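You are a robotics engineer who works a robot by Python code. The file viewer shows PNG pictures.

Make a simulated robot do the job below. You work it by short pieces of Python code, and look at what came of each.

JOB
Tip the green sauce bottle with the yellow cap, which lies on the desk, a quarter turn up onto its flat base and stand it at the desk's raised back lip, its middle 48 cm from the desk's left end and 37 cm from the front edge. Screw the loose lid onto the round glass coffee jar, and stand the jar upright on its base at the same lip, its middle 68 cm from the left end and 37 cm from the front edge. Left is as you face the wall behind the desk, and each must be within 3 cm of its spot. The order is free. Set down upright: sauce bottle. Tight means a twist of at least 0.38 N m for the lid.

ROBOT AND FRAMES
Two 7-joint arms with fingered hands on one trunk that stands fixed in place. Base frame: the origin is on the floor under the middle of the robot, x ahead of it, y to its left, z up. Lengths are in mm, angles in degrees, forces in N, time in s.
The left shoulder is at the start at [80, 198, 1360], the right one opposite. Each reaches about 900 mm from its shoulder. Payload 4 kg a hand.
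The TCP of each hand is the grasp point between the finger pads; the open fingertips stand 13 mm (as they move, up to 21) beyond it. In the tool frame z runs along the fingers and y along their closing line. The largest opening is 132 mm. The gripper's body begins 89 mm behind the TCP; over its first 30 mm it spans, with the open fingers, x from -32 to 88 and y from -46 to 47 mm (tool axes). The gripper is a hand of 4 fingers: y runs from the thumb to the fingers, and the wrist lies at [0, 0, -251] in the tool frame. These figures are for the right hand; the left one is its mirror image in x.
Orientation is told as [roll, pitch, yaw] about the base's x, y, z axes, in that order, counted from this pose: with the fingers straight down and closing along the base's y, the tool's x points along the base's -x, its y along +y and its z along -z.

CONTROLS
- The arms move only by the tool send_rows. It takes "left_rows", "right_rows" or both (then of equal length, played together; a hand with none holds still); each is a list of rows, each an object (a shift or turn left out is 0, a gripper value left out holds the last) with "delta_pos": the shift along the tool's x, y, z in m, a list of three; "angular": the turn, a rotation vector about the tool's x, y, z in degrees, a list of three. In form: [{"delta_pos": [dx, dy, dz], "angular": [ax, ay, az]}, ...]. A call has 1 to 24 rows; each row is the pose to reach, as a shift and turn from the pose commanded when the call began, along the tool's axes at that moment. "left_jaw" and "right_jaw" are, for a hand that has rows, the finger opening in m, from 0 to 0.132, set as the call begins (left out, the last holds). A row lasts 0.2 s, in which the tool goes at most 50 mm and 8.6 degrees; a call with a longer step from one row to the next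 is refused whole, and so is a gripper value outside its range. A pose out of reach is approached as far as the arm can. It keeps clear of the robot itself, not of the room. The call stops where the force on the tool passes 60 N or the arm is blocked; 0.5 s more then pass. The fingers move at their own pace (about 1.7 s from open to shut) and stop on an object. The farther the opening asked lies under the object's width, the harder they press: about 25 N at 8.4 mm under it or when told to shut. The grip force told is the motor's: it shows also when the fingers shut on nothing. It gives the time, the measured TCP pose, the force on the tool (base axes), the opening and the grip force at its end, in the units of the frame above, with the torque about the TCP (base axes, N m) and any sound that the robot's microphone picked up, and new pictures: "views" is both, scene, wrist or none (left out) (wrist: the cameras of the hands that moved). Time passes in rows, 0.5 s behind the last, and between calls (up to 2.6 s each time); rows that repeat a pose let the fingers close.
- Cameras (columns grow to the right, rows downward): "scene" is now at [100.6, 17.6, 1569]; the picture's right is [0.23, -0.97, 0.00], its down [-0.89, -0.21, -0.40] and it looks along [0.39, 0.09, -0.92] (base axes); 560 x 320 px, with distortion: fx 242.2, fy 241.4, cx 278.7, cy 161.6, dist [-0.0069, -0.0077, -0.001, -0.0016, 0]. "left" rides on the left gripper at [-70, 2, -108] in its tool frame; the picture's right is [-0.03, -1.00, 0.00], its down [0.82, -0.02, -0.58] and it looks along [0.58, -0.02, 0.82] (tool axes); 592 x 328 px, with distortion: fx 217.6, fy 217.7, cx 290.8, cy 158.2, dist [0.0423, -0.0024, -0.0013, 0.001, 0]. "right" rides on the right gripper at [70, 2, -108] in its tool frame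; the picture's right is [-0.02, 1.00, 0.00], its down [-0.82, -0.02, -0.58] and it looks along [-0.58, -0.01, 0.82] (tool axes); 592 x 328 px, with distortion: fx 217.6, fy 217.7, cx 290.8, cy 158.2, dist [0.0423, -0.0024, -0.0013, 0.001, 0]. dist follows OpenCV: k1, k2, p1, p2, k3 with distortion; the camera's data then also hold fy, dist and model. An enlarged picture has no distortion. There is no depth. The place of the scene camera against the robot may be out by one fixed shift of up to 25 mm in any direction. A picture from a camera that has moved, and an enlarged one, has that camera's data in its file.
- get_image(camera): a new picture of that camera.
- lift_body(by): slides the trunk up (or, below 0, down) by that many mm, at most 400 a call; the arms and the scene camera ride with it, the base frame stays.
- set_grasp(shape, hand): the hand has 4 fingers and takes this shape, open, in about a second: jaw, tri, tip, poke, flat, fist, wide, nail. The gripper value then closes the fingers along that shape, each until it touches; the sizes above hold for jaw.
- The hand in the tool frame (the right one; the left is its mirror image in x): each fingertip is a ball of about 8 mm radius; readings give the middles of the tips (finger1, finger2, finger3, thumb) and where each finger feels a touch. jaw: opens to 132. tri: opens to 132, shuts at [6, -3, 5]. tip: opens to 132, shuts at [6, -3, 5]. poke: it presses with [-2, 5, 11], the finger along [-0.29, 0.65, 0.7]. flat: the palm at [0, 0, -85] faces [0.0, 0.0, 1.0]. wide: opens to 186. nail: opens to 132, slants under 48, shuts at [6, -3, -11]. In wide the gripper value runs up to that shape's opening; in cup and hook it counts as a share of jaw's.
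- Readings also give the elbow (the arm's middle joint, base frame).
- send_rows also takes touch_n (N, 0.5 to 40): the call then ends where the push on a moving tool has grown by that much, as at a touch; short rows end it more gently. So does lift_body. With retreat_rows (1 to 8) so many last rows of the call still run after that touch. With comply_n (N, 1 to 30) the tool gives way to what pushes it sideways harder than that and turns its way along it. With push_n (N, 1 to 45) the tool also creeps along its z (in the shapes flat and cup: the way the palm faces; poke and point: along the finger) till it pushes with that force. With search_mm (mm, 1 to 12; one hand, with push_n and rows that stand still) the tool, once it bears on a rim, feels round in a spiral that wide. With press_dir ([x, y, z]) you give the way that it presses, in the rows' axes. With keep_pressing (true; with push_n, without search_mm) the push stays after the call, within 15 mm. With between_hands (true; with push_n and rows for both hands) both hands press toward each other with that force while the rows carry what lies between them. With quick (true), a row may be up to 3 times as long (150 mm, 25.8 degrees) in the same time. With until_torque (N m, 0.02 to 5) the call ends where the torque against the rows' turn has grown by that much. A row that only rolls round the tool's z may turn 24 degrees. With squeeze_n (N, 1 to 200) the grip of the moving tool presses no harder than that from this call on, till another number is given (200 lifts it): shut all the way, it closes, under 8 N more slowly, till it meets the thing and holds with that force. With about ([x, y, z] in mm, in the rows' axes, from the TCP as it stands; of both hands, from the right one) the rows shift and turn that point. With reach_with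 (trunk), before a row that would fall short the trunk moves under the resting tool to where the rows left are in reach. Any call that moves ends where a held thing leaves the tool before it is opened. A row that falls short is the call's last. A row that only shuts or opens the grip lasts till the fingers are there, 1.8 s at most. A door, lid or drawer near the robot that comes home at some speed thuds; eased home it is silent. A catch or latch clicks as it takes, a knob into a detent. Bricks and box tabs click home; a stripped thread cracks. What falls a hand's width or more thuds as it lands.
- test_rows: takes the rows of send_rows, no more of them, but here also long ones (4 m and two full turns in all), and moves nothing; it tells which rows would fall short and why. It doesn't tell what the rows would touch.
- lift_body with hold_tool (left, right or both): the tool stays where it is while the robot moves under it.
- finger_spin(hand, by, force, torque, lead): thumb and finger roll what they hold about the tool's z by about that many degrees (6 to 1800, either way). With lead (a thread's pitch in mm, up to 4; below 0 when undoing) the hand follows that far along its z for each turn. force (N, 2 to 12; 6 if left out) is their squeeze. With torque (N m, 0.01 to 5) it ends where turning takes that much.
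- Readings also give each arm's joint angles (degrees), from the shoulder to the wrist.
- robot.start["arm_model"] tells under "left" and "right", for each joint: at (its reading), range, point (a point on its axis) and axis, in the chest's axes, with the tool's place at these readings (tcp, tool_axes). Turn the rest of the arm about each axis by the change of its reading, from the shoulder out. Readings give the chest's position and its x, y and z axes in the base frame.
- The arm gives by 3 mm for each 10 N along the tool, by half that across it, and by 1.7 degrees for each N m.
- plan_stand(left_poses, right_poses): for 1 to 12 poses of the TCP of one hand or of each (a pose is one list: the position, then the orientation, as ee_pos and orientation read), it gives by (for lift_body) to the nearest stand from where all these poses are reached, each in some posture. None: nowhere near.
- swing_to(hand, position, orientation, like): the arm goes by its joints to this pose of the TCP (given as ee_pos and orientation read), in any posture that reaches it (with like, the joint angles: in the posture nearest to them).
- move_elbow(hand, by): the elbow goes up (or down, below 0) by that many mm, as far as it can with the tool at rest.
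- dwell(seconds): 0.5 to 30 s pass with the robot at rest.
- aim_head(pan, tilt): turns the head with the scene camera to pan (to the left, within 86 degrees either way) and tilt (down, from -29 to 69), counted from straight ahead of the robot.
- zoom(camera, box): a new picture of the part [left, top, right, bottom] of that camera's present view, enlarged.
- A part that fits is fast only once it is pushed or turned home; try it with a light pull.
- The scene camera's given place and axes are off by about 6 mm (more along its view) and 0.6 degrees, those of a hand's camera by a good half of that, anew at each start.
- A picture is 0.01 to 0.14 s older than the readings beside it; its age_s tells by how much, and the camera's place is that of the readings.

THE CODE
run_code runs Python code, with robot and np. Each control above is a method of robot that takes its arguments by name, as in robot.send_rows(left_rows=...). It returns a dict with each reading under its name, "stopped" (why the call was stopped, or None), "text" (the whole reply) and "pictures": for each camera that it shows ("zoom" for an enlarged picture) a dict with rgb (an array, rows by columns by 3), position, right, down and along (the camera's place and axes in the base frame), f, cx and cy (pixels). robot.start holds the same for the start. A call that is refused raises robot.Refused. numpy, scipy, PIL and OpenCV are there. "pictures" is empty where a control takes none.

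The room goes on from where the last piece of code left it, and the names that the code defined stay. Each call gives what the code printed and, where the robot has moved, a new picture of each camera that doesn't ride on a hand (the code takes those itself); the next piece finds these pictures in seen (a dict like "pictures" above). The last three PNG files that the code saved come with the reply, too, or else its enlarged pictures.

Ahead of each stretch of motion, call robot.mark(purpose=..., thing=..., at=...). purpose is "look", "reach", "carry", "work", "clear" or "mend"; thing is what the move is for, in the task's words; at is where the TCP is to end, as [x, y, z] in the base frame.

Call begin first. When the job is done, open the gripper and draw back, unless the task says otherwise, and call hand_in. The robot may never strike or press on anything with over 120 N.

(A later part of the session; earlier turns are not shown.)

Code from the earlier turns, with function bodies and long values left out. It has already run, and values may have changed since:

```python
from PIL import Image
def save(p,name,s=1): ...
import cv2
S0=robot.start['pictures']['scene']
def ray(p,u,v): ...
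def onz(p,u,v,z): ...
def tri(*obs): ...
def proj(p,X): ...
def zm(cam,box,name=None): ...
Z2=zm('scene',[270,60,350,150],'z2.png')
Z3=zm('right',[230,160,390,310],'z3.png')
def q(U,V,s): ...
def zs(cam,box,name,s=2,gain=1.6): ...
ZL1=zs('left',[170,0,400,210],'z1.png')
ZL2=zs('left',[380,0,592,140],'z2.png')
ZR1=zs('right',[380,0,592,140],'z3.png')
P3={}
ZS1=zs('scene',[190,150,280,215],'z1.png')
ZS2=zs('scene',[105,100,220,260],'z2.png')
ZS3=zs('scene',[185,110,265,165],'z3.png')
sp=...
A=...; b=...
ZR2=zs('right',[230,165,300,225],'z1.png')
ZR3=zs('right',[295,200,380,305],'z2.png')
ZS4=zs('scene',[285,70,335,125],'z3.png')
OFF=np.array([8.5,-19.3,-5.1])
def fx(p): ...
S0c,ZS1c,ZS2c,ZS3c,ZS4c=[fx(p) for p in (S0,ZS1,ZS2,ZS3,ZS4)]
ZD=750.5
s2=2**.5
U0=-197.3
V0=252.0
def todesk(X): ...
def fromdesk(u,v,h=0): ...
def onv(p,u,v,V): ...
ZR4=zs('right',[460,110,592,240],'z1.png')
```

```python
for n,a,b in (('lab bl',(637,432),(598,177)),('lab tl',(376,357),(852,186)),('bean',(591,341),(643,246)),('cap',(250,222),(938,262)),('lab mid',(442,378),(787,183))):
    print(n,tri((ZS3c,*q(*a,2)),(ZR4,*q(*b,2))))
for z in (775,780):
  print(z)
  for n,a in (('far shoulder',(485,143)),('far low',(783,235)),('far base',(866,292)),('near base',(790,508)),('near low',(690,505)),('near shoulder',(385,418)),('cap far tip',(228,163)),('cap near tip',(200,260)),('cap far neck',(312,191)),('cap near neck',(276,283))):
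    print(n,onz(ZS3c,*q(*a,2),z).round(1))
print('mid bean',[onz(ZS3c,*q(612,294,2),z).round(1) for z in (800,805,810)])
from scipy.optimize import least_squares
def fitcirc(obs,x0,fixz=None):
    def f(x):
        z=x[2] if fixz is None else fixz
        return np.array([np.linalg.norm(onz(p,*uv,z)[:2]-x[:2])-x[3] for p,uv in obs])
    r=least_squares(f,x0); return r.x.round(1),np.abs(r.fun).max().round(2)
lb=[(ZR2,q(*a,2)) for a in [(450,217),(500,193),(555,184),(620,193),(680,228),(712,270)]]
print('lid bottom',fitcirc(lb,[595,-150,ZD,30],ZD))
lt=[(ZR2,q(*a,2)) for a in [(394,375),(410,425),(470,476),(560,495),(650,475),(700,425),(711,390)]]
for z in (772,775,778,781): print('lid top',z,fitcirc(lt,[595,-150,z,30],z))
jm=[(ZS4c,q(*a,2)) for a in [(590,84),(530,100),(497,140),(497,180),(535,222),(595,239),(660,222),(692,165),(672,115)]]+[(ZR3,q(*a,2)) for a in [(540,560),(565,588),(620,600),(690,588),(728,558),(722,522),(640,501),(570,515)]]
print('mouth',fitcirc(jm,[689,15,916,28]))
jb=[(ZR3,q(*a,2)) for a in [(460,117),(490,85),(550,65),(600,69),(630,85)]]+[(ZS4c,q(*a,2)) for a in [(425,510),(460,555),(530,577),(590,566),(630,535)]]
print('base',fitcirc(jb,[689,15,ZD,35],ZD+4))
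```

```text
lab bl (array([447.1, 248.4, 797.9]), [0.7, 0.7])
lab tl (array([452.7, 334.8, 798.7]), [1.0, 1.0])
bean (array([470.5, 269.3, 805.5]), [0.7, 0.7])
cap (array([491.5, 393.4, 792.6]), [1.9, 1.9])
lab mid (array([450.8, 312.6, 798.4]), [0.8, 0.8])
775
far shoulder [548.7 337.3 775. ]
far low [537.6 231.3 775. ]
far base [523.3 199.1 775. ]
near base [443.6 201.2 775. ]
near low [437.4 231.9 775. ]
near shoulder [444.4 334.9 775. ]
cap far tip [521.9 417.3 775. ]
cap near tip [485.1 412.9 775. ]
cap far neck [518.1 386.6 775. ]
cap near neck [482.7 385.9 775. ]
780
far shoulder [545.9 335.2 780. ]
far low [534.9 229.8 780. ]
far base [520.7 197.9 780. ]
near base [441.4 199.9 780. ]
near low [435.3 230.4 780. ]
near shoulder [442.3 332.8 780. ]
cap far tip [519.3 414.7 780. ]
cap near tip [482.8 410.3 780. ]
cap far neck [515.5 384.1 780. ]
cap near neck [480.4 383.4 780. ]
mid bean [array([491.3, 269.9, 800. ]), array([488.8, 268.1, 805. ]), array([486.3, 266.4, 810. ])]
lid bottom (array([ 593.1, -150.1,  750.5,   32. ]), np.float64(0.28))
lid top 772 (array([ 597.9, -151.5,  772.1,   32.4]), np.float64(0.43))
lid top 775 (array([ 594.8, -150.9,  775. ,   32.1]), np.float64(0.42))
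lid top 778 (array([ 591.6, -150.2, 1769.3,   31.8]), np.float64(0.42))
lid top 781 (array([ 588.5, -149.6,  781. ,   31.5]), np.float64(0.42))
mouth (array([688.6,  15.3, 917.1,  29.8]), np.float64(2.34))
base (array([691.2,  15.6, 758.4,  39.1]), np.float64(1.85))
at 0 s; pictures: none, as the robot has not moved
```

```python
from scipy.spatial.transform import Rotation as Rot, Slerp
RB=np.diag([-1.,1,-1])
def o2R(o): return Rot.from_euler('xyz',o,degrees=True).as_matrix()@RB
def R2o(R): return Rot.from_matrix(R@RB.T).as_euler('xyz',degrees=True)
AM=robot.start['arm_model']
def fk(h,qd,chest=np.array([1.1,1.5,1360.3])):
    m=AM[h];R=np.eye(3);t=np.zeros(3);P=[]
    for i in range(7):
        p=np.array(m['point'][i]);a=np.array(m['axis'][i]);a=a/np.linalg.norm(a)
        P.append(R@p+t+chest)
        Ri=Rot.from_rotvec(a*np.radians(qd[i]-m['at'][i])).as_matrix()
        t=t+R@(p-Ri@p);R=R@Ri
    return R@np.array(m['tcp'])+t+chest,R@np.array(m['tool_axes']).T,np.array(P)
def ik(h,p,R,q0,chest,w=0.02):
    rg=np.array(AM[h]['range']);q0=np.clip(q0,rg[:,0]+.01,rg[:,1]-.01)
    def f(x):
        a,b,_=fk(h,x,chest)
        return np.r_[a-p,np.degrees(Rot.from_matrix(b@R.T).as_rotvec())*4,w*(x-q0)]
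    r=least_squares(f,q0,bounds=(rg[:,0],rg[:,1]));return r.x,np.linalg.norm(r.fun[:6])
# max reach
best=0
for j3 in np.linspace(-26,95,40):
    for j4 in np.linspace(2,147,50):
        qq=np.array(AM['right']['at']);qq[2]=j3;qq[3]=j4;P=fk('right',qq)[2];d=np.linalg.norm(P[5]-P[1])
        if d>best:best=d;bb=(j3,j4)
print(best,bb)
for dz in (0,-60,-120,-180):
    ch=np.array([1.1,1.5,1360.3+dz]);print('dz',dz)
    for n,h,p,o in (('bot grasp','left',[489,287,778],[0,10,85]),('bot set','left',[640,240,840],[0,-80,30]),('jar grasp','left',[689,15,835],[0,-82,-15]),('jar work','left',[625,-50,835],[0,-82,-25]),('jar set','left',[781,98,835],[0,-82,0]),('lid','right',[593,-150,764],[0,0,0]),('lid on','right',[625,-50,925],[0,0,0]),('lid on far','right',[689,15,915],[0,0,0])):
        x,e=ik(h,np.array(p,float),o2R(o),np.array(AM[h]['at']),ch);P=fk(h,x,ch)[2]
        print(' ',n,x.round(),round(e,1),'elb',P[3].round(),'wr',P[5].round(),'d',np.linalg.norm(P[5]-P[1]).round())
Z2c=fx(Z2)
print('paper',[onz(Z2c,*a,760).round() for a in ((213,210),(265,295),(298,260),(225,265))], tri((Z2c,220,212),(Z3,392,100)))
```

```text
646.8916438500943 (np.float64(-13.58974358974359), np.float64(19.755102040816325))
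dz 0
  bot grasp [ 52.  21. -12.  81. 130. 164. 172.] 325.3 elb [ 155.  295. 1044.] wr [ 343.  535. 1009.] d 554.0
  bot set [  8.  26. -12. 125. 101. 164. 172.] 355.5 elb [ 229.  220. 1056.] wr [ 453.  252. 1263.] d 390.0
  jar grasp [ -3.  29. -12.  96. 164. 107. 172.] 312.7 elb [ 245.  189. 1064.] wr [ 539.  174. 1151.] d 506.0
  jar work [ -9.  25. -12. 102. 164. 110. 172.] 299.9 elb [ 223.  175. 1053.] wr [ 511.  128. 1147.] d 486.0
  jar set [  3.  36. -12.  87. 164.  98. 172.] 344.0 elb [ 279.  208. 1086.] wr [ 577.  224. 1158.] d 537.0
  lid [ -5.  29.  16.  31. 153.  91.  68.] 0.1 elb [ 306. -176. 1121.] wr [ 593. -150. 1015.] d 620.0
  lid on [-15.  34.  28.  36. 139. 121.  64.] 0.0 elb [ 328. -130. 1171.] wr [ 625.  -50. 1176.] d 594.0
  lid on far [-19.  73. -12.  19. 153.  91.  82.] 18.5 elb [ 386.  -90. 1260.] wr [ 664.    6. 1170.] d 647.0
dz -60
  bot grasp [ 51.   4.  25.  64. 130. 164. 172.] 323.4 elb [ 160.  296. 1004.] wr [354. 534. 987.] d 535.0
  bot set [  6.  28. -12. 129.  97. 164. 172.] 324.1 elb [ 237.  214. 1000.] wr [ 441.  234. 1229.] d 370.0
  jar grasp [ -2.  30. -12. 101. 164. 112. 172.] 294.4 elb [ 252.  191. 1008.] wr [ 534.  180. 1128.] d 486.0
  jar work [ -8.  26. -12. 107. 164. 116. 172.] 281.6 elb [229. 176. 996.] wr [ 505.  136. 1125.] d 465.0
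  jar set [  4.  37. -12.  91. 164. 103. 172.] 325.8 elb [ 286.  211. 1031.] wr [ 575.  229. 1135.] d 523.0
  lid [ -5.  21.  29.  38. 146. 107.  61.] 0.0 elb [ 291. -178. 1062.] wr [ 593. -150. 1015.] d 589.0
  lid on [-15.  33.  34.  38. 130. 134.  55.] 0.0 elb [ 332. -129. 1128.] wr [ 625.  -50. 1176.] d 578.0
  lid on far [-19.  78. -12.  19. 149. 101.  78.] 8.1 elb [ 394.  -88. 1230.] wr [ 678.   11. 1167.] d 647.0
dz -120
  bot grasp [ 51. -10.  64.  40. 130. 164. 172.] 323.4 elb [ 160.  296. 1004.] wr [354. 534. 987.] d 503.0
  bot set [  3.  30. -12. 133.  92. 164. 172.] 293.9 elb [247. 207. 945.] wr [ 427.  217. 1194.] d 351.0
  jar grasp [-10.  37. -12. 120. 114. 164. 172.] 297.5 elb [282. 162. 970.] wr [ 482.  125. 1201.] d 410.0
  jar work [-16.  33. -12. 125. 117. 164. 172.] 281.8 elb [260. 145. 957.] wr [ 451.   89. 1191.] d 390.0
  jar set [ -4.  44. -12. 112. 108. 164. 172.] 334.4 elb [314. 181. 995.] wr [ 522.  165. 1221.] d 444.0
  lid [ -5.  17.  37.  43. 139. 120.  54.] 0.0 elb [ 287. -178. 1012.] wr [ 593. -150. 1015.] d 562.0
  lid on [-15.  35.  39.  38. 120. 147.  46.] 0.0 elb [ 339. -127. 1094.] wr [ 625.  -50. 1176.] d 568.0
  lid on far [-19.  82. -10.  19. 144. 110.  73.] 1.7 elb [ 398.  -86. 1197.] wr [ 687.   14. 1166.] d 647.0
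dz -180
  bot grasp [ 51. -15.  88.  20. 130. 164. 172.] 323.4 elb [ 160.  296. 1004.] wr [354. 534. 987.] d 475.0
  bot set [  0.  32. -12. 137.  87. 164. 172.] 264.5 elb [260. 199. 893.] wr [ 413.  199. 1159.] d 334.0
  jar grasp [-11.  40. -12. 123. 112. 164. 172.] 269.3 elb [292. 155. 919.] wr [ 469.  119. 1168.] d 397.0
  jar work [-18.  36. -12. 128. 115. 164. 172.] 253.5 elb [269. 137. 905.] wr [ 435.   84. 1158.] d 374.0
  jar set [ -5.  46. -12. 114. 107. 164. 172.] 306.7 elb [325. 176. 946.] wr [ 513.  158. 1188.] d 435.0
  lid [ -5.  16.  44.  45. 131. 134.  46.] 0.0 elb [ 291. -178.  968.] wr [ 593. -150. 1015.] d 541.0
  lid on [-15.  39.  46.  32. 110. 160.  35.] 0.0 elb [ 347. -125. 1070.] wr [ 625.  -50. 1176.] d 565.0
  lid on far [-19.  81.  -3.  21. 137. 123.  67.] 0.3 elb [ 399.  -86. 1154.] wr [ 689.   15. 1166.] d 645.0
paper [array([635.,  72., 760.]), array([544.,  -4., 760.]), array([594., -31., 760.]), array([570.,  44., 760.])] (array([638.2,  64.1, 754.1]), [0.1, 0.1])
at 0 s; pictures: none, as the robot has not moved
```

```python
def sols(h,p,o,ch):
    out=[]
    R=o2R(o) if np.ndim(o)==1 else o
    for j5,j6,j7 in [(a,b,c) for a in(-100,0,100) for b in(-90,90) for c in(-100,100)]:
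        q0=np.array([0,10,25,50,j5,j6,j7],float)
        x,e=ik(h,np.array(p,float),R,q0,ch,w=0.002)
        if e<1 and not any(np.abs(x[4:]-y[4:]).max()<25 for y in out): out.append(x)
    return out
ch=np.array([1.1,1.5,1240.3])
for n,h,p,o in (('start','left',[334,505,890],[0,0,0]),('bot grasp','left',[489,287,778],[0,10,85]),('bot grasp rev','left',[489,287,778],[0,-10,-95]),('bot set','left',[640,240,840],[0,-80,30]),('bot set cam down','left',[640,240,840],[0,80,210]),('jar grasp','left',[689,15,835],[0,-82,-15]),('jar work','left',[660,-70,835],[0,-82,-25]),('jar set','left',[781,98,835],[0,-82,0]),
   ('R bot grasp','right',[489,287,778],[0,-10,-95]),('R bot set','right',[640,240,840],[0,80,225])):
    print(n)
    for x in sols(h,p,o,ch):
        P=fk(h,x,ch)[2];print('   ',x.round(),'elb',P[3].round(),'wr',P[5].round())
```

```text
start
    [  50.  -25.   95.   40.   57. -144.   97.] elb [ 144.  276. 1066.] wr [ 334.  505. 1141.]
    [ 50. -18.  78.  58. 106. 164. 145.] elb [ 152.  285. 1030.] wr [ 334.  505. 1141.]
bot grasp
    [  18.  -12.   71.   39.   54. -127. -156.] elb [ 200.  237. 1020.] wr [ 493.  330. 1026.]
    [ 18.   8.  22.  82. 124. 155. -84.] elb [210. 240. 946.] wr [ 493.  330. 1026.]
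    [ 18. -12.  71.  39. 145. 127. -66.] elb [ 200.  237. 1021.] wr [ 493.  330. 1026.]
bot grasp rev
    [  18.  -13.   95.    4.   44. -108.   11.] elb [ 206.  239. 1088.] wr [ 493.  330. 1026.]
    [  18.   -6.   51.   59.   63. -139.   33.] elb [203. 238. 982.] wr [ 493.  330. 1026.]
    [ 18.   6.  26.  80. 126. 153.  97.] elb [209. 240. 949.] wr [ 493.  331. 1026.]
bot set
    [ -13.  -22.   54.   49.  -71.  -50. -166.] elb [137. 185. 963.] wr [426. 116. 884.]
    [-13. -25.  88.   2.  65.  51.  12.] elb [ 171.  176. 1045.] wr [426. 116. 884.]
    [-13. -10.  26.  74.  90.  51. -23.] elb [129. 187. 923.] wr [426. 116. 884.]
bot set cam down
    [-13.  -7.  20.  78. -62. -52.   3.] elb [129. 187. 918.] wr [426. 116. 884.]
    [ -13.  -26.   89.    2.   65.   51. -168.] elb [ 171.  176. 1045.] wr [426. 116. 884.]
    [-13. -12.  29.  71.  90.  51. 158.] elb [130. 186. 927.] wr [426. 116. 884.]
jar grasp
    [ -18.  -12.   48.   43. -132.   -5. -135.] elb [170. 169. 962.] wr [449.  79. 870.]
    [-18.  -6.  31.  59. -51.  -4. 144.] elb [163. 171. 937.] wr [449.  79. 870.]
    [ -18.   -9.   40.   51.  -96.   -3. -172.] elb [166. 170. 950.] wr [449.  79. 870.]
    [-18.   4.   9.  75. -24.  -7. 118.] elb [160. 173. 918.] wr [448.  79. 870.]
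    [-18.  -8.  38.  53.  97.   3.  -8.] elb [165. 171. 946.] wr [449.  79. 870.]
    [-18.  -3.  25.  64. 139.   5. -51.] elb [162. 172. 930.] wr [449.  79. 870.]
    [-18. -11.  46.  45.  52.   4.  37.] elb [169. 170. 959.] wr [449.  79. 870.]
jar work
    [ -25.   -8.   38.   52. -135.    0. -135.] elb [164. 160. 947.] wr [434.  35. 870.]
    [-25.   2.  15.  71.   5.  -6.  88.] elb [159. 162. 922.] wr [434.  35. 870.]
    [ -25.   -8.   38.   52.  -98.    0. -172.] elb [164. 159. 948.] wr [434.  35. 870.]
    [-25.  -8.  39.  51.  95.  -0.  -5.] elb [165. 159. 948.] wr [434.  35. 870.]
    [-25.  -9.  40.  50. 145.  -1. -55.] elb [165. 159. 950.] wr [434.  35. 870.]
    [-25.  -8.  38.  52.  44.  -0.  46.] elb [164. 160. 947.] wr [434.  35. 870.]
jar set
    [ -13.   11.   39.   23. -122.  -18. -137.] elb [258. 159. 995.] wr [532.  98. 870.]
    [ -13.   18.   13.   50.  -92.  -14. -169.] elb [244. 162. 955.] wr [532.  98. 870.]
    [-13.  18.  12.  50.  82.  14.   3.] elb [244. 162. 954.] wr [532.  98. 870.]
    [-13.  12.  50.   2.  31.  24.  51.] elb [ 277.  154. 1032.] wr [532.  98. 870.]
R bot grasp
R bot set
    [ -34.   19.    9.   56. -115.   13. -163.] elb [ 217. -104.  951.] wr [465.  65. 884.]
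    [-34.  25.  -5.  65.  66. -14.  30.] elb [ 216. -104.  944.] wr [465.  65. 884.]
    [-34.   9.  43.  22. -67.  14. 148.] elb [ 230.  -95. 1000.] wr [465.  65. 884.]
    [-34.  12.  29.  39.  93. -12.   1.] elb [ 222. -100.  973.] wr [465.  65. 884.]
    [-34.  11.  54.   2. -45.  19. 122.] elb [ 245.  -85. 1037.] wr [465.  65. 884.]
    [-34.   9.  49.  13. 133. -16. -38.] elb [ 236.  -91. 1017.] wr [465.  65. 884.]
at 0 s; pictures: none, as the robot has not moved
```

```python
ST=dict(robot.start)
def upd(r):
    ST.update({k:v for k,v in r.items() if k not in('pictures',)}); return r
def cur(h): return np.array(ST[h+'_ee_pos'],float),o2R(ST[h+'_orientation'])
def mkrows(h,poses,base=None):
    p0,R0_=cur(h) if base is None else base
    rows=[];prev=np.zeros(3)
    for p,R in poses:
        rv=np.degrees(Rot.from_matrix(R0_.T@R).as_rotvec());n=np.linalg.norm(rv)
        if n>1e-6:
            c=[rv*(n+360*k)/n for k in(-1,0,1)];rv=min(c,key=lambda x:np.linalg.norm(x-prev))
        prev=rv
        rows.append({'delta_pos':[float(x) for x in R0_.T@(np.array(p)-p0)/1000],'angular':[float(x) for x in rv]})
    return rows
def ease(n,a=0.25):
    t=np.linspace(0,1,2001);v=np.minimum(1,np.minimum(t,1-t)/a+0.15);s=np.r_[0,np.cumsum(v[1:])];s/=s[-1]
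    return np.interp(np.arange(1,n+1)/n,t,s)
def bez(P,t):
    P=[np.array(p,float) for p in P]
    while len(P)>1:P=[a*(1-t)+b*t for a,b in zip(P[:-1],P[1:])]
    return P[0]
def steps(h,poses):
    p,R=cur(h);d=[];a=[]
    for p2,R2 in poses:
        d.append(np.linalg.norm(p2-p));a.append(np.degrees(Rot.from_matrix(R.T@R2).magnitude()));p,R=p2,R2
    return round(max(d),1),round(max(a),1)
def show(r,hs=('left','right')):
    upd(r);print('stopped:',r['stopped'],'t',r.get('time_s'))
    for h in hs:
        print(h,{k[len(h)+1:]:v for k,v in r.items() if k.startswith(h+'_') and 'shape' not in k})
    for l in r['text'].split('\n'):
        if not l.startswith(('left_','right_','time_s','chest axes','head pan')): print('  |',l)
def line(h,p1,R1=None,n=6,a=0.3,via=()):
    p0,R0_=cur(h);R1=R0_ if R1 is None else R1
    sl=Slerp([0,1],Rot.from_matrix([R0_,R1]))
    return [(bez([p0,*via,p1],t),sl(min(t,1)).as_matrix()) for t in ease(n,a)]
p0,_=cur('left')
poses=[(bez([p0,[370,370,1010],[489,287,1000]],t),o2R([0,10*max(0,(t-.6)/.4),-275.3*t])) for t in ease(22,0.2)]
print(steps('left',poses))
rowsA=mkrows('left',poses)
print(robot.test_rows(left_rows=rowsA)['text'])
print('lip top corners',todesk(onz(ZL1,*q(262,148,2),831.5)),todesk(onz(ZL1,*q(295,174,2),831.5)))
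```

```text
(np.float64(14.9), np.float64(14.7))
every row is in reach
left fingertips at the last pose, as now bent (base frame): [[415.0, 309.0, 993.0], [412.0, 274.0, 999.0], [559.0, 260.0, 999.0], [562.0, 295.0, 993.0]]
lip top corners [ -2.2144799  447.42096695  81.        ] [ -1.15093345 433.94086489  81.        ]
at 0 s; pictures: scene
```

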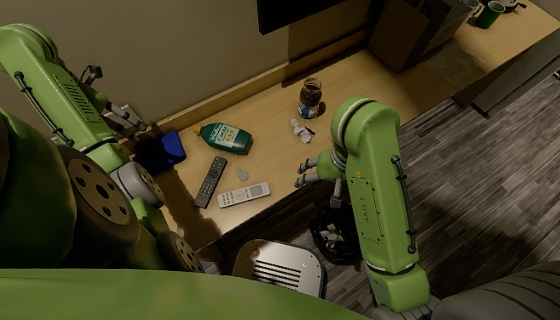

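```python
robot.mark(purpose='reach',thing='green sauce bottle',at=[489,287,783])
r=robot.send_rows(left_rows=rowsA,left_jaw=0.126,quick=True); show(r,('left',))
if r['stopped'] is None and abs(r['left_orientation'][2]-84.7)<3:
    r=robot.lift_body(by=-120); show(r)
    L1=robot.get_image(camera='left')['pictures']['left']; save(L1,'l1.png',2)
    print({k:v for k,v in L1.items() if k!='rgb'})
```

```text
stopped: None t 5.5
left {'ee_pos': [486.6, 284.4, 1000.0], 'orientation': [0.1, 10.1, 85.0], 'ft_force': [-0.2, 0.2, 0.0], 'wrist_torque': [-0.02, 0.01, -0.01], 'opening': 125.5, 'gripper_force': 0.0, 'fingertips': [[-17.5, 71.3, 5.1], [18.4, 71.3, 5.3], [17.1, -71.3, 5.0], [-18.0, -71.5, 5.1]], 'joint angles': [17.7, -14.9, 92.9, 30.8, 130.4, 147.3, -78.8], 'elbow': [204.1, 237.2, 1185.7]}
  | left joints allow a turn about the tool's z of: [90.0, -260.0]
  | trunk travel left (down, up): [-769.0, 71.0]
  | chest position: [1.8, 0.7, 1346.2]
stopped: None t 7.3
left {'ee_pos': [486.6, 284.4, 881.4], 'orientation': [0.1, 10.1, 85.0], 'ft_force': [0.4, 0.4, 0.3], 'wrist_torque': [-0.01, 0.03, -0.01], 'opening': 125.5, 'gripper_force': 0.1, 'fingertips': [[-17.5, 71.3, 5.1], [18.4, 71.3, 5.3], [17.1, -71.3, 5.0], [-18.0, -71.5, 5.1]], 'joint angles': [17.7, -14.5, 87.0, 36.5, 130.0, 147.8, -79.2], 'elbow': [204.3, 239.1, 1062.6]}
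right {'ee_pos': [307.9, -76.2, 890.8], 'orientation': [0.0, 0.0, 0.1], 'ft_force': [0.8, 0.0, -1.1], 'wrist_torque': [0.01, 0.01, -0.01], 'opening': 131.8, 'gripper_force': 0.0, 'fingertips': [[18.6, 73.8, 4.5], [-18.4, 73.2, 4.7], [-17.7, -74.1, 5.1], [17.5, -74.1, 4.2]], 'joint angles': [-27.9, -59.3, 89.6, 88.0, 105.1, 164.6, 42.9], 'elbow': [58.1, -213.1, 1030.0]}
  | trunk travel left (down, up): [-649.0, 191.0]
  | chest position: [1.2, 1.3, 1243.4]
{'position': array([490.9, 372. , 975.5]), 'right': array([ 0.9981, -0.0617, -0.0057]), 'down': array([-0.0393, -0.7011,  0.712 ]), 'along': array([-0.0478, -0.7104, -0.7022]), 'f': 217.6, 'cx': 290.8, 'cy': 158.2, 'fy': 217.7, 'dist': array([ 0.0423, -0.0024, -0.0013,  0.001 ,  0.    ]), 'model': 'radial', 'age_s': 0.126}
at 7 s; pictures: scene, l1.png
```

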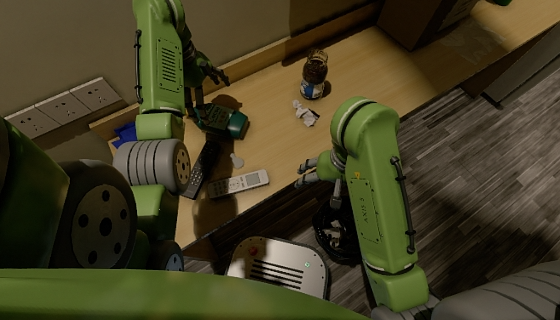

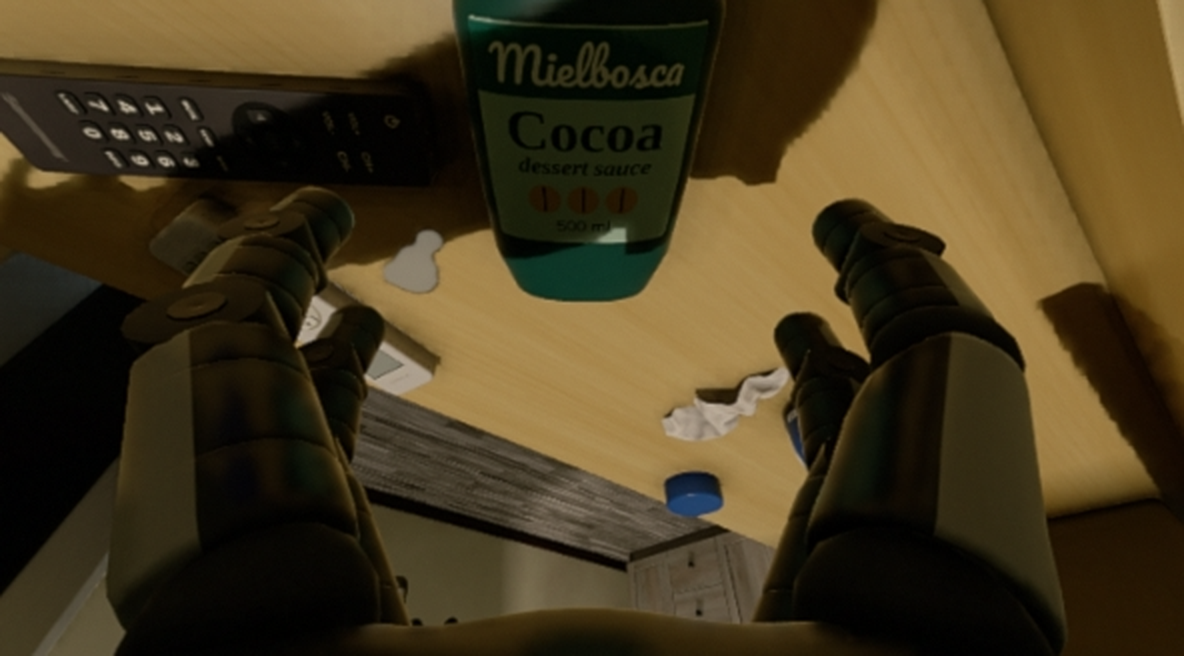

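```python
ZL3=zs('left',[170,0,400,160],'z1.png',gain=2.6)
S1=fx(seen['scene'])
print('mid bean',tri((L1,*q(583,200,2)),(ZS3c,*q(612,294,2))))
print('remote corners S',onz(ZS3c,*q(455,533,2),771).round(1),onz(ZS3c,*q(580,570,2),771).round(1))
print('remote corners R',onz(ZR1,*q(782,551,2),771).round(1),onz(ZR1,*q(676,546,2),771).round(1))
ZS6=zs('scene',[290,40,345,110],'z2.png',gain=2.0)
```

```text
mid bean (array([486.5, 269.6, 803.9]), [2.9, 2.9])
remote corners S [413.  301.7 771. ] [409.8 259.7 771. ]
remote corners R [411.3 301.  771. ] [408.3 261.4 771. ]
at 7 s; pictures: z1.png, z2.png
```

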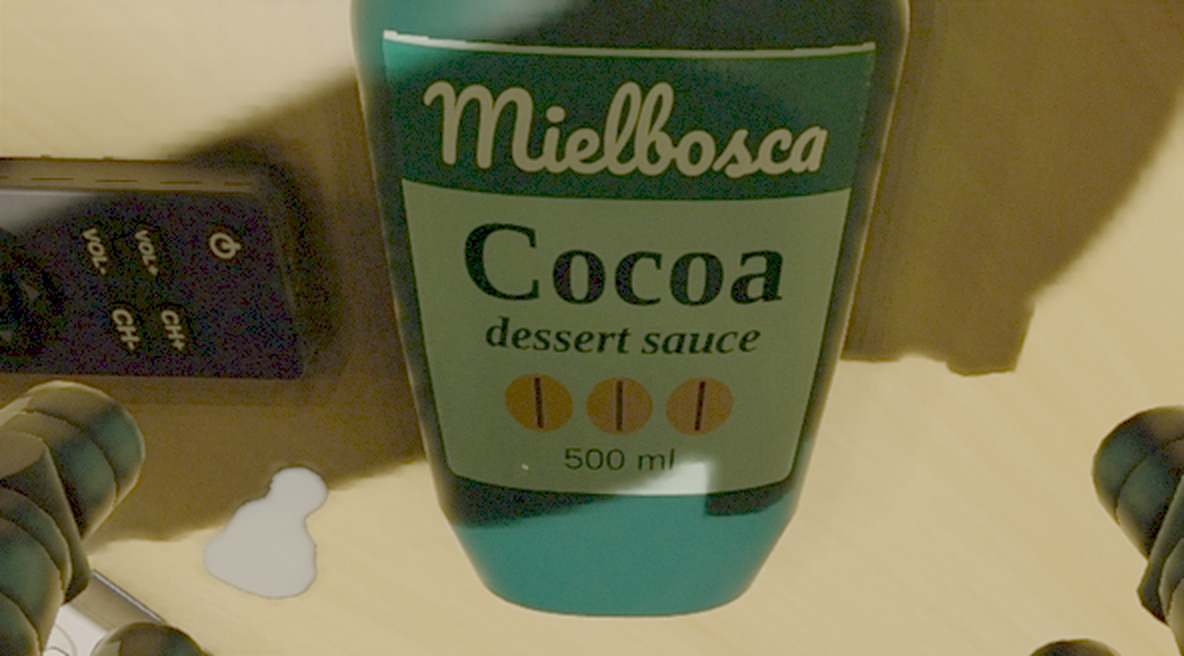

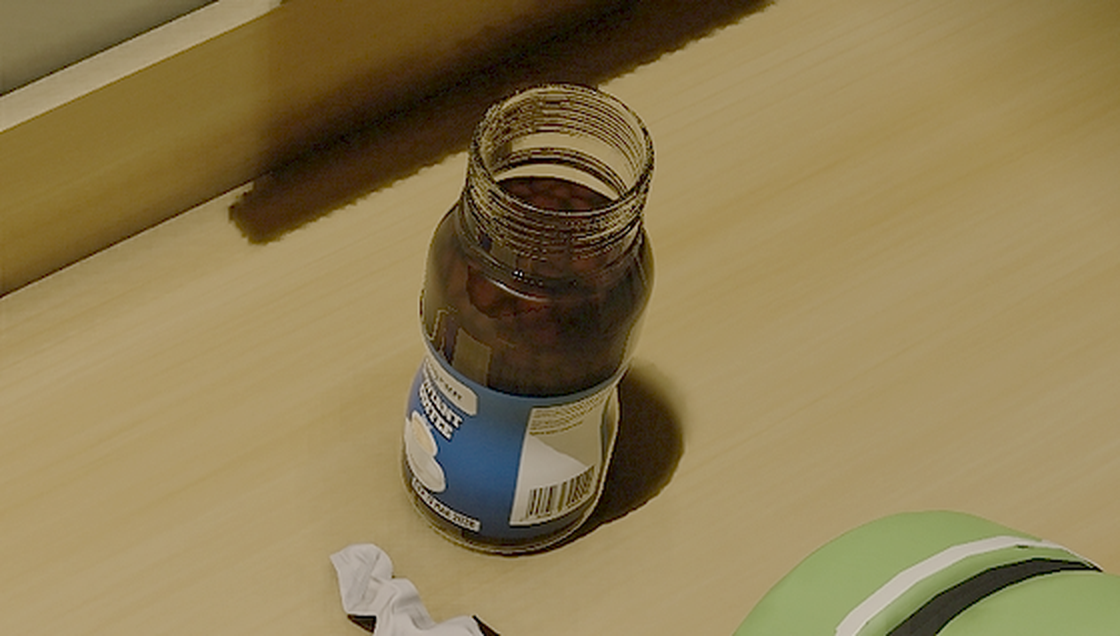

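```python
print('pwr',onz(ZL3,*q(225,245,2),772).round(1),P3['pwr'])
print('notch',onz(ZL3,*q(308,514,2),751).round(1),'tip',onz(ZL3,*q(275,598,2),751).round(1),P3['tipstain'])
print('remote end',onz(ZL3,*q(303,378,2),771).round(1),onz(ZL3,*q(270,198,2),771).round(1))
for z in (778,781):
  print(z,[onz(ZL3,*q(*a,2),z).round(1)[:2] for a in ((354,20),(397,300),(438,495),(907,30),(853,300),(799,505))])
for n,a,b,c in (('lab bl',(450,472),(637,432),(598,177)),('lab tl',(386,32),(376,357),(852,186)),('bean1',(539,403),(591,341),(643,246)),('lab mid',(403,179),(442,378),(787,183))):
    print(n,tri((ZL3,*q(*a,2)),(ZS3c,*q(*b,2)),(ZR4,*q(*c,2))),tri((ZL3,*q(*a,2)),(ZR4,*q(*c,2))))
print('lab tr',onz(ZL3,*q(875,43,2),798).round(1),'lab tl',onz(ZL3,*q(386,32,2),798).round(1),'br',onz(ZL3,*q(790,478,2),798).round(1),'bl',onz(ZL3,*q(450,472,2),798).round(1))
print('base top',onz(ZL3,*q(615,616,2),801).round(1))
```

```text
pwr [399. 297. 772.] [403.2 293.7 772. ]
notch [385.2 208.6 751. ] tip [363.8 175.2 751. ] [350.  185.7 750.7]
remote end [405.9 264.  771. ] [411.7 305.7 771. ]
778 [array([439.9, 337.1]), array([435.5, 285.1]), array([434.1, 232.4]), array([540.2, 329.5]), array([536.6, 279.1]), array([529.1, 223.7])]
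781 [array([440.7, 337.7]), array([436.4, 286.4]), array([434.9, 234.5]), array([539.5, 330.2]), array([535.9, 280.5]), array([528.5, 225.9])]
lab bl (array([446.2, 249.9, 796.8]), [3.3, 2.4, 0.9]) (array([445.3, 250.6, 796.5]), [2.1, 2.1])
lab tl (array([452.1, 336.7, 797.8]), [3.1, 2.6, 0.6]) (array([451.2, 337.7, 797.2]), [1.7, 1.7])
bean1 (array([469.9, 270.9, 804.1]), [3.0, 2.3, 0.8]) (array([469.1, 271.7, 803.8]), [1.9, 1.9])
lab mid (array([450. , 314.1, 797.8]), [3.2, 2.4, 0.9]) (array([449.1, 315. , 797.3]), [2.0, 2.0])
lab tr [530.3 332.3 798. ] lab tl [449.9 338.7 798. ] br [522.6 246.5 798. ] bl [443.9 252.8 798. ]
base top [479.4 207.7 801. ]
at 7 s; pictures: none, as the robot has not moved
```

```python
def overlay(p,pts,name,s=2,gain=2.0,circ=None,curves=()):
    a=np.asarray(p['rgb']).astype(float)/255
    a=(np.clip(a,0,1)**(1/gain)*255).astype(np.uint8)
    a=np.ascontiguousarray(np.asarray(Image.fromarray(a).resize((a.shape[1]*s,a.shape[0]*s),Image.LANCZOS)))
    a=a.copy()
    for X in pts:
        uv=(proj(p,X)[0]+.5)*s-.5
        cv2.circle(a,(int(round(uv[0])),int(round(uv[1]))),2,(255,0,0),-1)
        if circ:
            d=np.array(X)-p['position'];n=d/np.linalg.norm(d);e1=np.cross(n,[0.3,0.5,0.8]);e1/=np.linalg.norm(e1);e2=np.cross(n,e1)
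            c=np.array([X+circ*(np.cos(t)*e1+np.sin(t)*e2) for t in np.linspace(0,6.284,50)])
            cv2.polylines(a,[(((proj(p,c)+.5)*s-.5)*16).astype(np.int32)],False,(255,0,0),1,cv2.LINE_AA,4)
    for c in curves:
        cv2.polylines(a,[(((proj(p,c)+.5)*s-.5)*16).astype(np.int32)],False,(255,0,255),1,cv2.LINE_AA,4)
    Image.fromarray(a).save(name)
def tips(h):
    p,R=cur(h);return [p+R@np.array(t) for t in ST[h+'_fingertips']]
ZL4=robot.zoom(camera='left',box=[130,70,460,200])['pictures']['zoom']
overlay(ZL4,tips('left'),'z1.png',circ=8)
ZR6=robot.zoom(camera='right',box=[130,70,460,200])['pictures']['zoom']
overlay(ZR6,tips('right'),'z2.png',circ=8)
```

```text
at 7 s; pictures: z1.png, z2.png
```

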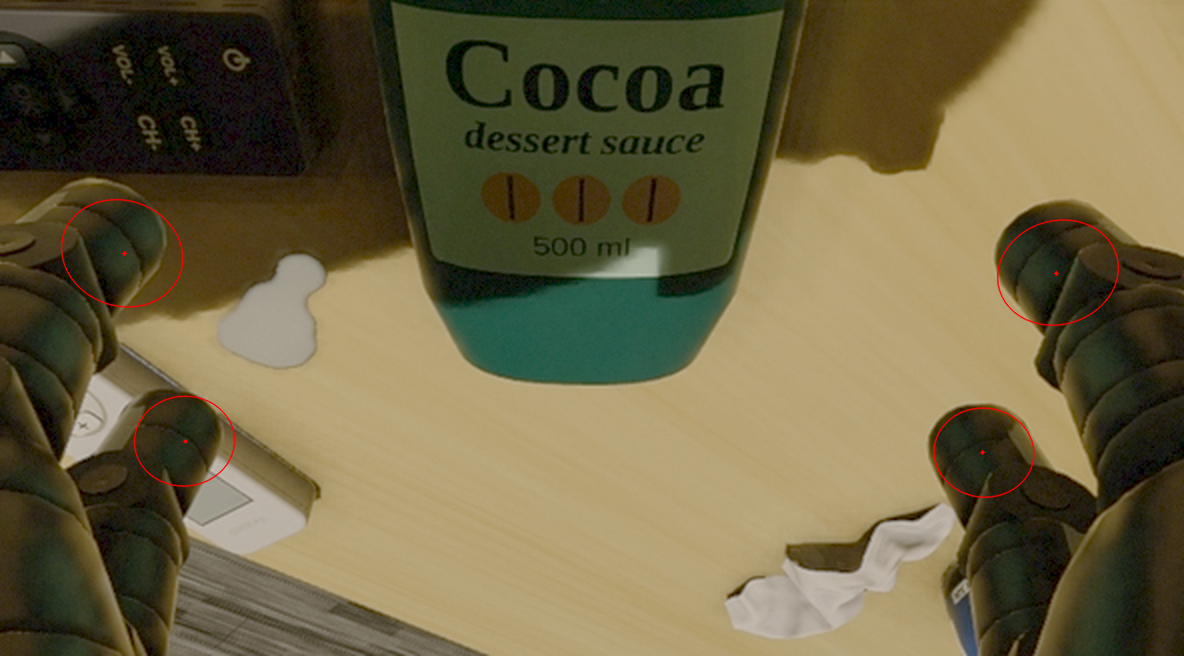

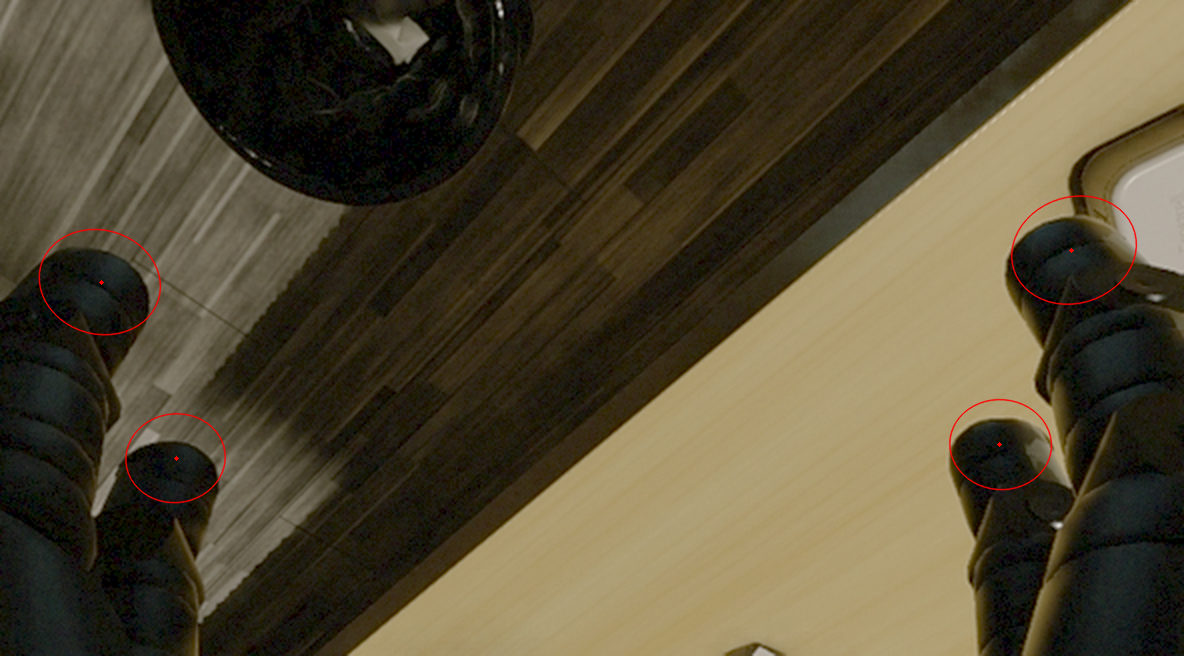

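```python
G=np.array([488.2,286.5,783.5]);RG=o2R([0,10,85.3])
poses=line('left',G,RG,n=8,via=[[488.2,286.5,850]])
r=robot.send_rows(left_rows=mkrows('left',poses),left_jaw=0.111); show(r,('left',))
L2=robot.get_image(camera='left')['pictures']['left']; overlay(L2,[],'l1.png')
```

```text
stopped: None t 9.4
left {'ee_pos': [488.8, 284.6, 782.7], 'orientation': [-0.1, 9.9, 84.8], 'ft_force': [-0.6, -0.8, -0.2], 'wrist_torque': [0.01, 0.02, 0.01], 'opening': 109.2, 'gripper_force': 0.0, 'fingertips': [[-19.1, 63.4, 5.1], [18.3, 62.7, 5.4], [17.7, -62.7, 4.8], [-17.6, -63.6, 5.9]], 'joint angles': [17.8, -11.8, 67.3, 44.4, 142.4, 130.2, -68.1], 'elbow': [198.8, 236.5, 1016.7]}
  | left joints allow a turn about the tool's z of: [110.0, -260.0]
  | trunk travel left (down, up): [-649.0, 191.0]
  | chest position: [1.3, 1.4, 1243.4]
at 9 s; pictures: scene, l1.png
```

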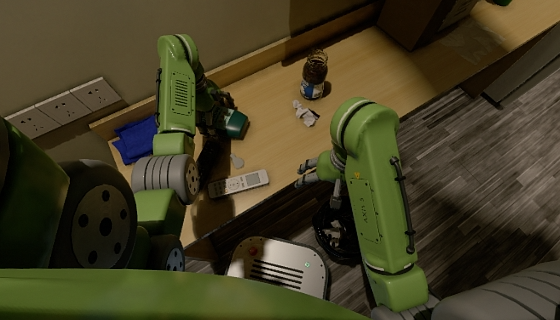

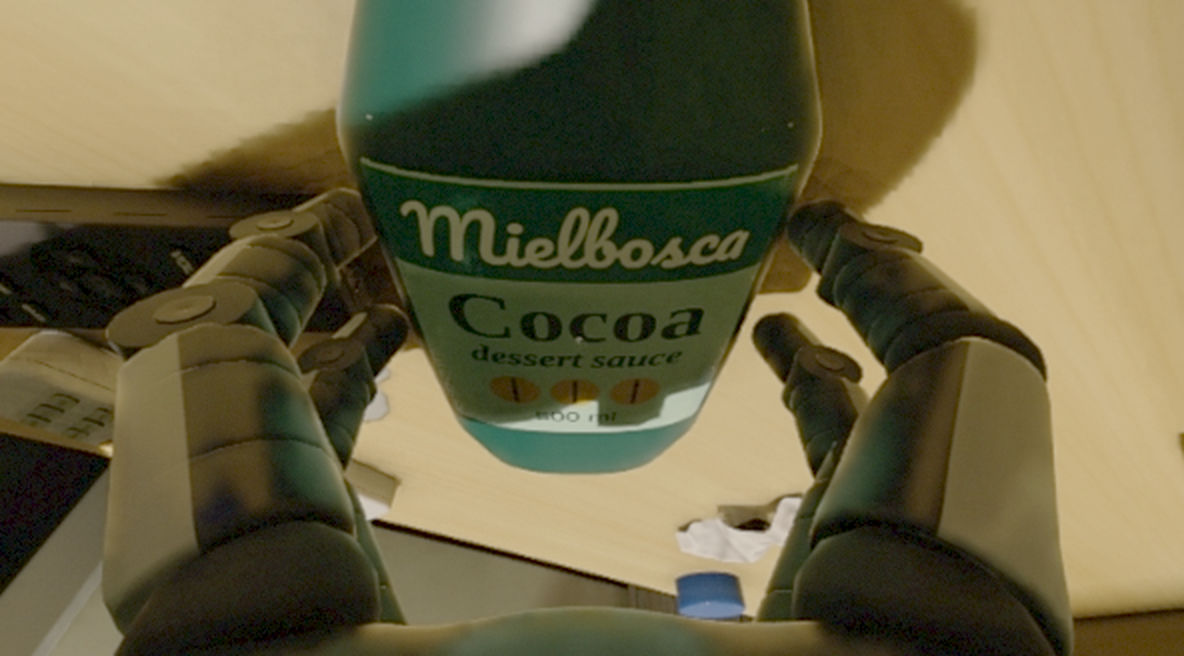

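```python
HOLD=[{'delta_pos':[0,0,0],'angular':[0,0,0]}]
r=robot.send_rows(left_rows=HOLD,left_jaw=0.0); show(r,('left',))
L3=robot.get_image(camera='left')['pictures']['left']; overlay(L3,[],'l1.png')
```

```text
stopped: None t 11.1
left {'ee_pos': [488.0, 286.8, 782.4], 'orientation': [-0.2, 10.2, 84.9], 'ft_force': [-0.6, 0.4, 0.4], 'mean force': [-0.35, 0.19, -0.15], 'wrist_torque': [-0.08, -0.03, -0.01], 'opening': 88.0, 'gripper_force': 25.5, 'fingertips': [[-18.3, 52.3, 4.7], [17.5, 52.0, 5.2], [17.6, -51.5, 4.5], [-18.4, -52.7, 6.1]], 'touch': [[-18.0, 48.7, 3.4], [16.9, 48.2, 6.1], [17.8, -47.0, 5.9], [-17.8, -49.3, 2.9]], 'joint angles': [17.9, -11.9, 67.4, 44.5, 142.5, 130.2, -68.2], 'elbow': [199.1, 236.6, 1011.6]}
  | left joints allow a turn about the tool's z of: [110.0, -260.0]
  | trunk travel left (down, up): [-649.0, 191.0]
  | chest position: [1.1, 1.3, 1243.4]
at 11 s; pictures: scene, l1.png
```

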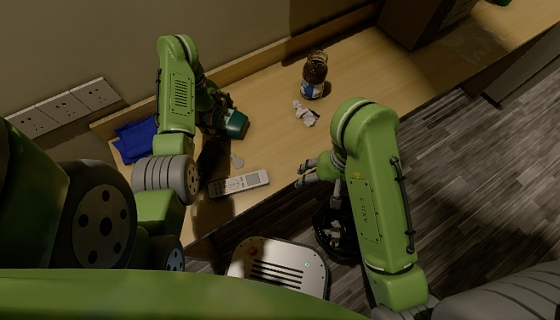

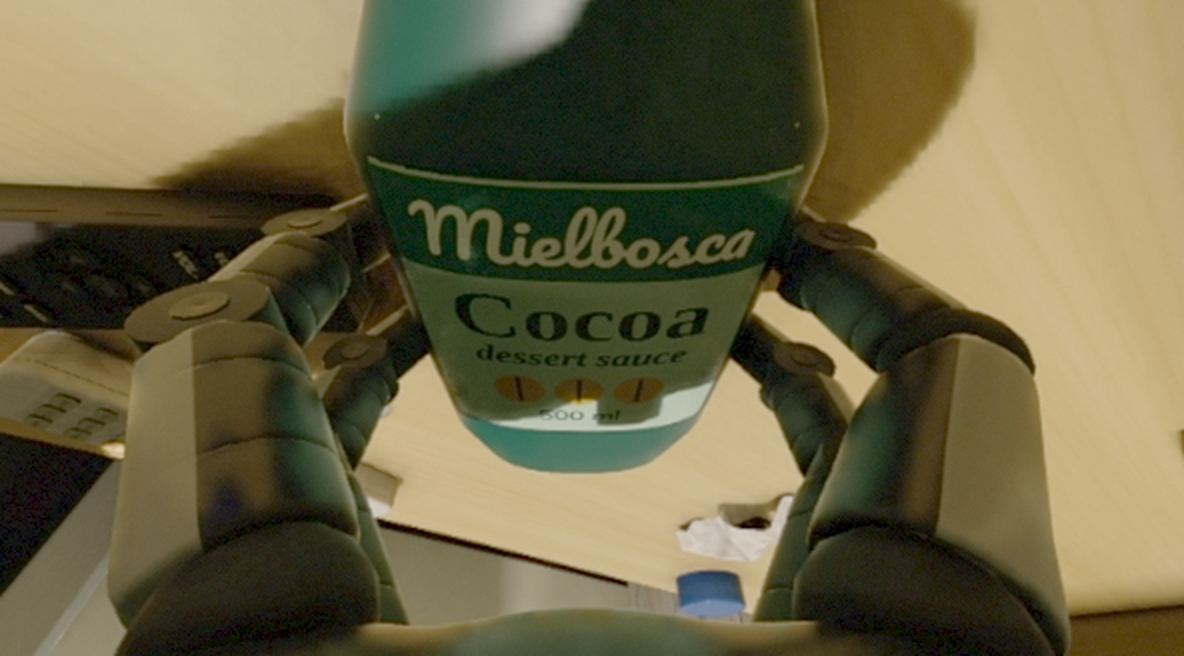

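```python
pg,Rg=cur('left')
bax=np.array([np.cos(np.radians(85)),np.sin(np.radians(85)),0]);bw=np.array([bax[1],-bax[0],0]);bn=np.array([0,0,1.])
bbase=np.array([480.6,202,777.5])
BP=[]
for hh,a,b in ((0,38,22),(30,48,27),(135,48,27),(180,18,18),(212,18,18)):
    for t in np.linspace(0,2*np.pi,16,endpoint=False): BP.append(bbase+bax*hh+bw*a*np.cos(t)+bn*b*np.sin(t))
BP=(np.array(BP)-pg)@Rg   # tool frame
bb_t=(bbase-pg)@Rg; bax_t=bax@Rg
print('base in tool',bb_t.round(1),bax_t.round(3))
RF=o2R([0,-79.8,35]); print('axis at end',(RF@bax_t).round(3))
tgt=fromdesk(480,370); pF=tgt-RF@bb_t; print('TCP at set',pF.round(1))
HB=np.array([[x,y,z] for x in(-88,32) for y in(-47,47) for z in(-89,-130)]+[[x,y,z] for x in(-35,35) for y in(-78,78) for z in(0,-60)])
def sm(x): x=np.clip(x,0,1);return x*x*(3-2*x)
poses=[]
for t in ease(22,0.2):
    s=sm((t-0.08)/0.85)*0.5+0.5*np.clip((t-0.08)/0.92,0,1)
    poses.append((bez([pg,pg+[0,0,110],[540,230,905],pF+[0,0,22]],t),o2R([0,10.2-90*s,84.9-49.9*s])))
print(steps('left',poses))
for p,R in poses:
    D=todesk(BP@R.T+p);H=todesk(HB@R.T+p)
    print(p.round(),R2o(R).round(),'bottle hmin %.0f vmax %.0f | hand hmin %.0f vmax %.0f'%(D[:,2].min(),D[:,1].max(),H[:,2].min(),H[:,1].max()))
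rowsB=mkrows('left',poses);print(robot.test_rows(left_rows=rowsB)['text'])
```

```text
base in tool [82.9 -0.1 19.9] [-0.984  0.001 -0.177]
axis at end [-0.001  0.001  1.   ]
TCP at set [635.6 237.2 835.6]
(np.float64(13.9), np.float64(7.8))
[488. 287. 787.] [-0. 10. 85.] bottle hmin 5 vmax 405 | hand hmin 30 vmax 410
[488. 287. 795.] [-0. 10. 85.] bottle hmin 13 vmax 405 | hand hmin 39 vmax 410
[489. 286. 807.] [-0. 10. 85.] bottle hmin 24 vmax 405 | hand hmin 50 vmax 410
[491. 284. 820.] [-0.  7. 83.] bottle hmin 35 vmax 407 | hand hmin 65 vmax 407
[493. 282. 833.] [-0.  3. 81.] bottle hmin 44 vmax 409 | hand hmin 80 vmax 401
[496. 279. 844.] [-0. -1. 79.] bottle hmin 50 vmax 411 | hand hmin 93 vmax 394
[501. 276. 854.] [-0. -7. 76.] bottle hmin 53 vmax 413 | hand hmin 99 vmax 387
[506. 272. 862.] [  0. -13.  72.] bottle hmin 54 vmax 414 | hand hmin 104 vmax 378
[512. 268. 869.] [  0. -19.  69.] bottle hmin 54 vmax 413 | hand hmin 107 vmax 368
[518. 264. 875.] [  0. -26.  65.] bottle hmin 53 vmax 412 | hand hmin 109 vmax 357
[526. 259. 879.] [  0. -32.  61.] bottle hmin 51 vmax 409 | hand hmin 110 vmax 353
[534. 255. 882.] [  0. -39.  57.] bottle hmin 49 vmax 404 | hand hmin 109 vmax 350
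[544. 251. 883.] [  0. -46.  54.] bottle hmin 47 vmax 398 | hand hmin 108 vmax 346
[553. 247. 884.] [  0. -52.  50.] bottle hmin 45 vmax 393 | hand hmin 105 vmax 343
[564. 244. 883.] [  0. -58.  47.] bottle hmin 43 vmax 387 | hand hmin 102 vmax 340
[576. 241. 881.] [  0. -64.  44.] bottle hmin 41 vmax 382 | hand hmin 99 vmax 343
[588. 239. 877.] [  0. -69.  41.] bottle hmin 38 vmax 379 | hand hmin 94 vmax 351
[601. 237. 873.] [  0. -73.  39.] bottle hmin 35 vmax 379 | hand hmin 89 vmax 359
[614. 237. 868.] [  0. -76.  37.] bottle hmin 30 vmax 385 | hand hmin 83 vmax 369
[624. 237. 863.] [  0. -78.  36.] bottle hmin 27 vmax 391 | hand hmin 78 vmax 376
[632. 237. 860.] [ -0. -79.  35.] bottle hmin 24 vmax 395 | hand hmin 75 vmax 382
[636. 237. 858.] [ -0. -80.  35.] bottle hmin 22 vmax 398 | hand hmin 73 vmax 385
every row is in reach
left fingertips at the last pose, as now bent (base frame): [[612.0, 285.0, 875.0], [608.0, 281.0, 840.0], [667.0, 196.0, 839.0], [674.0, 199.0, 874.0]]
at 11 s; pictures: scene
```

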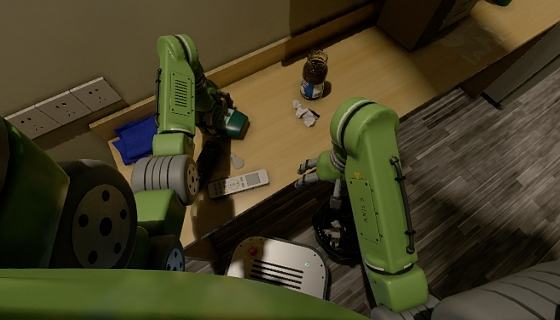

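```python
robot.mark(purpose='carry',thing='green sauce bottle',at=[float(x) for x in pF.round()])
r=robot.send_rows(left_rows=rowsB); show(r,('left',))
L4=robot.get_image(camera='left')['pictures']['left']; overlay(L4,[],'l1.png')
ZS7=robot.zoom(camera='scene',box=[190,50,300,150])['pictures']['zoom']
def bottle_curves(p,R):
    B=BP@R.T+p; return [np.vstack([B[i*16:(i+1)*16],B[i*16]]) for i in range(5)]
overlay(fx(ZS7),[],'z1.png',curves=bottle_curves(*cur('left')))
```

```text
stopped: None t 16.7
left {'ee_pos': [635.1, 237.6, 859.2], 'orientation': [1.4, -80.0, 33.7], 'ft_force': [0.5, 0.4, -4.3], 'wrist_torque': [-0.02, 0.06, -0.02], 'opening': 87.2, 'gripper_force': 24.5, 'fingertips': [[-18.3, 52.3, 4.7], [17.5, 52.0, 5.2], [17.8, -50.6, 4.5], [-18.4, -52.7, 6.1]], 'touch': [[-18.3, 48.2, 3.6], [17.4, 47.2, 5.7], [18.6, -47.6, 6.7], [-17.4, -48.7, 1.9]], 'joint angles': [-16.3, -17.8, 47.7, 57.1, 84.0, 60.2, -20.4], 'elbow': [141.0, 176.9, 957.2]}
  | left joints allow a turn about the tool's z of: [170.0, -200.0]
  | trunk travel left (down, up): [-649.0, 191.0]
  | chest position: [2.2, -0.6, 1242.5]
at 17 s; pictures: scene, l1.png, z1.png
```

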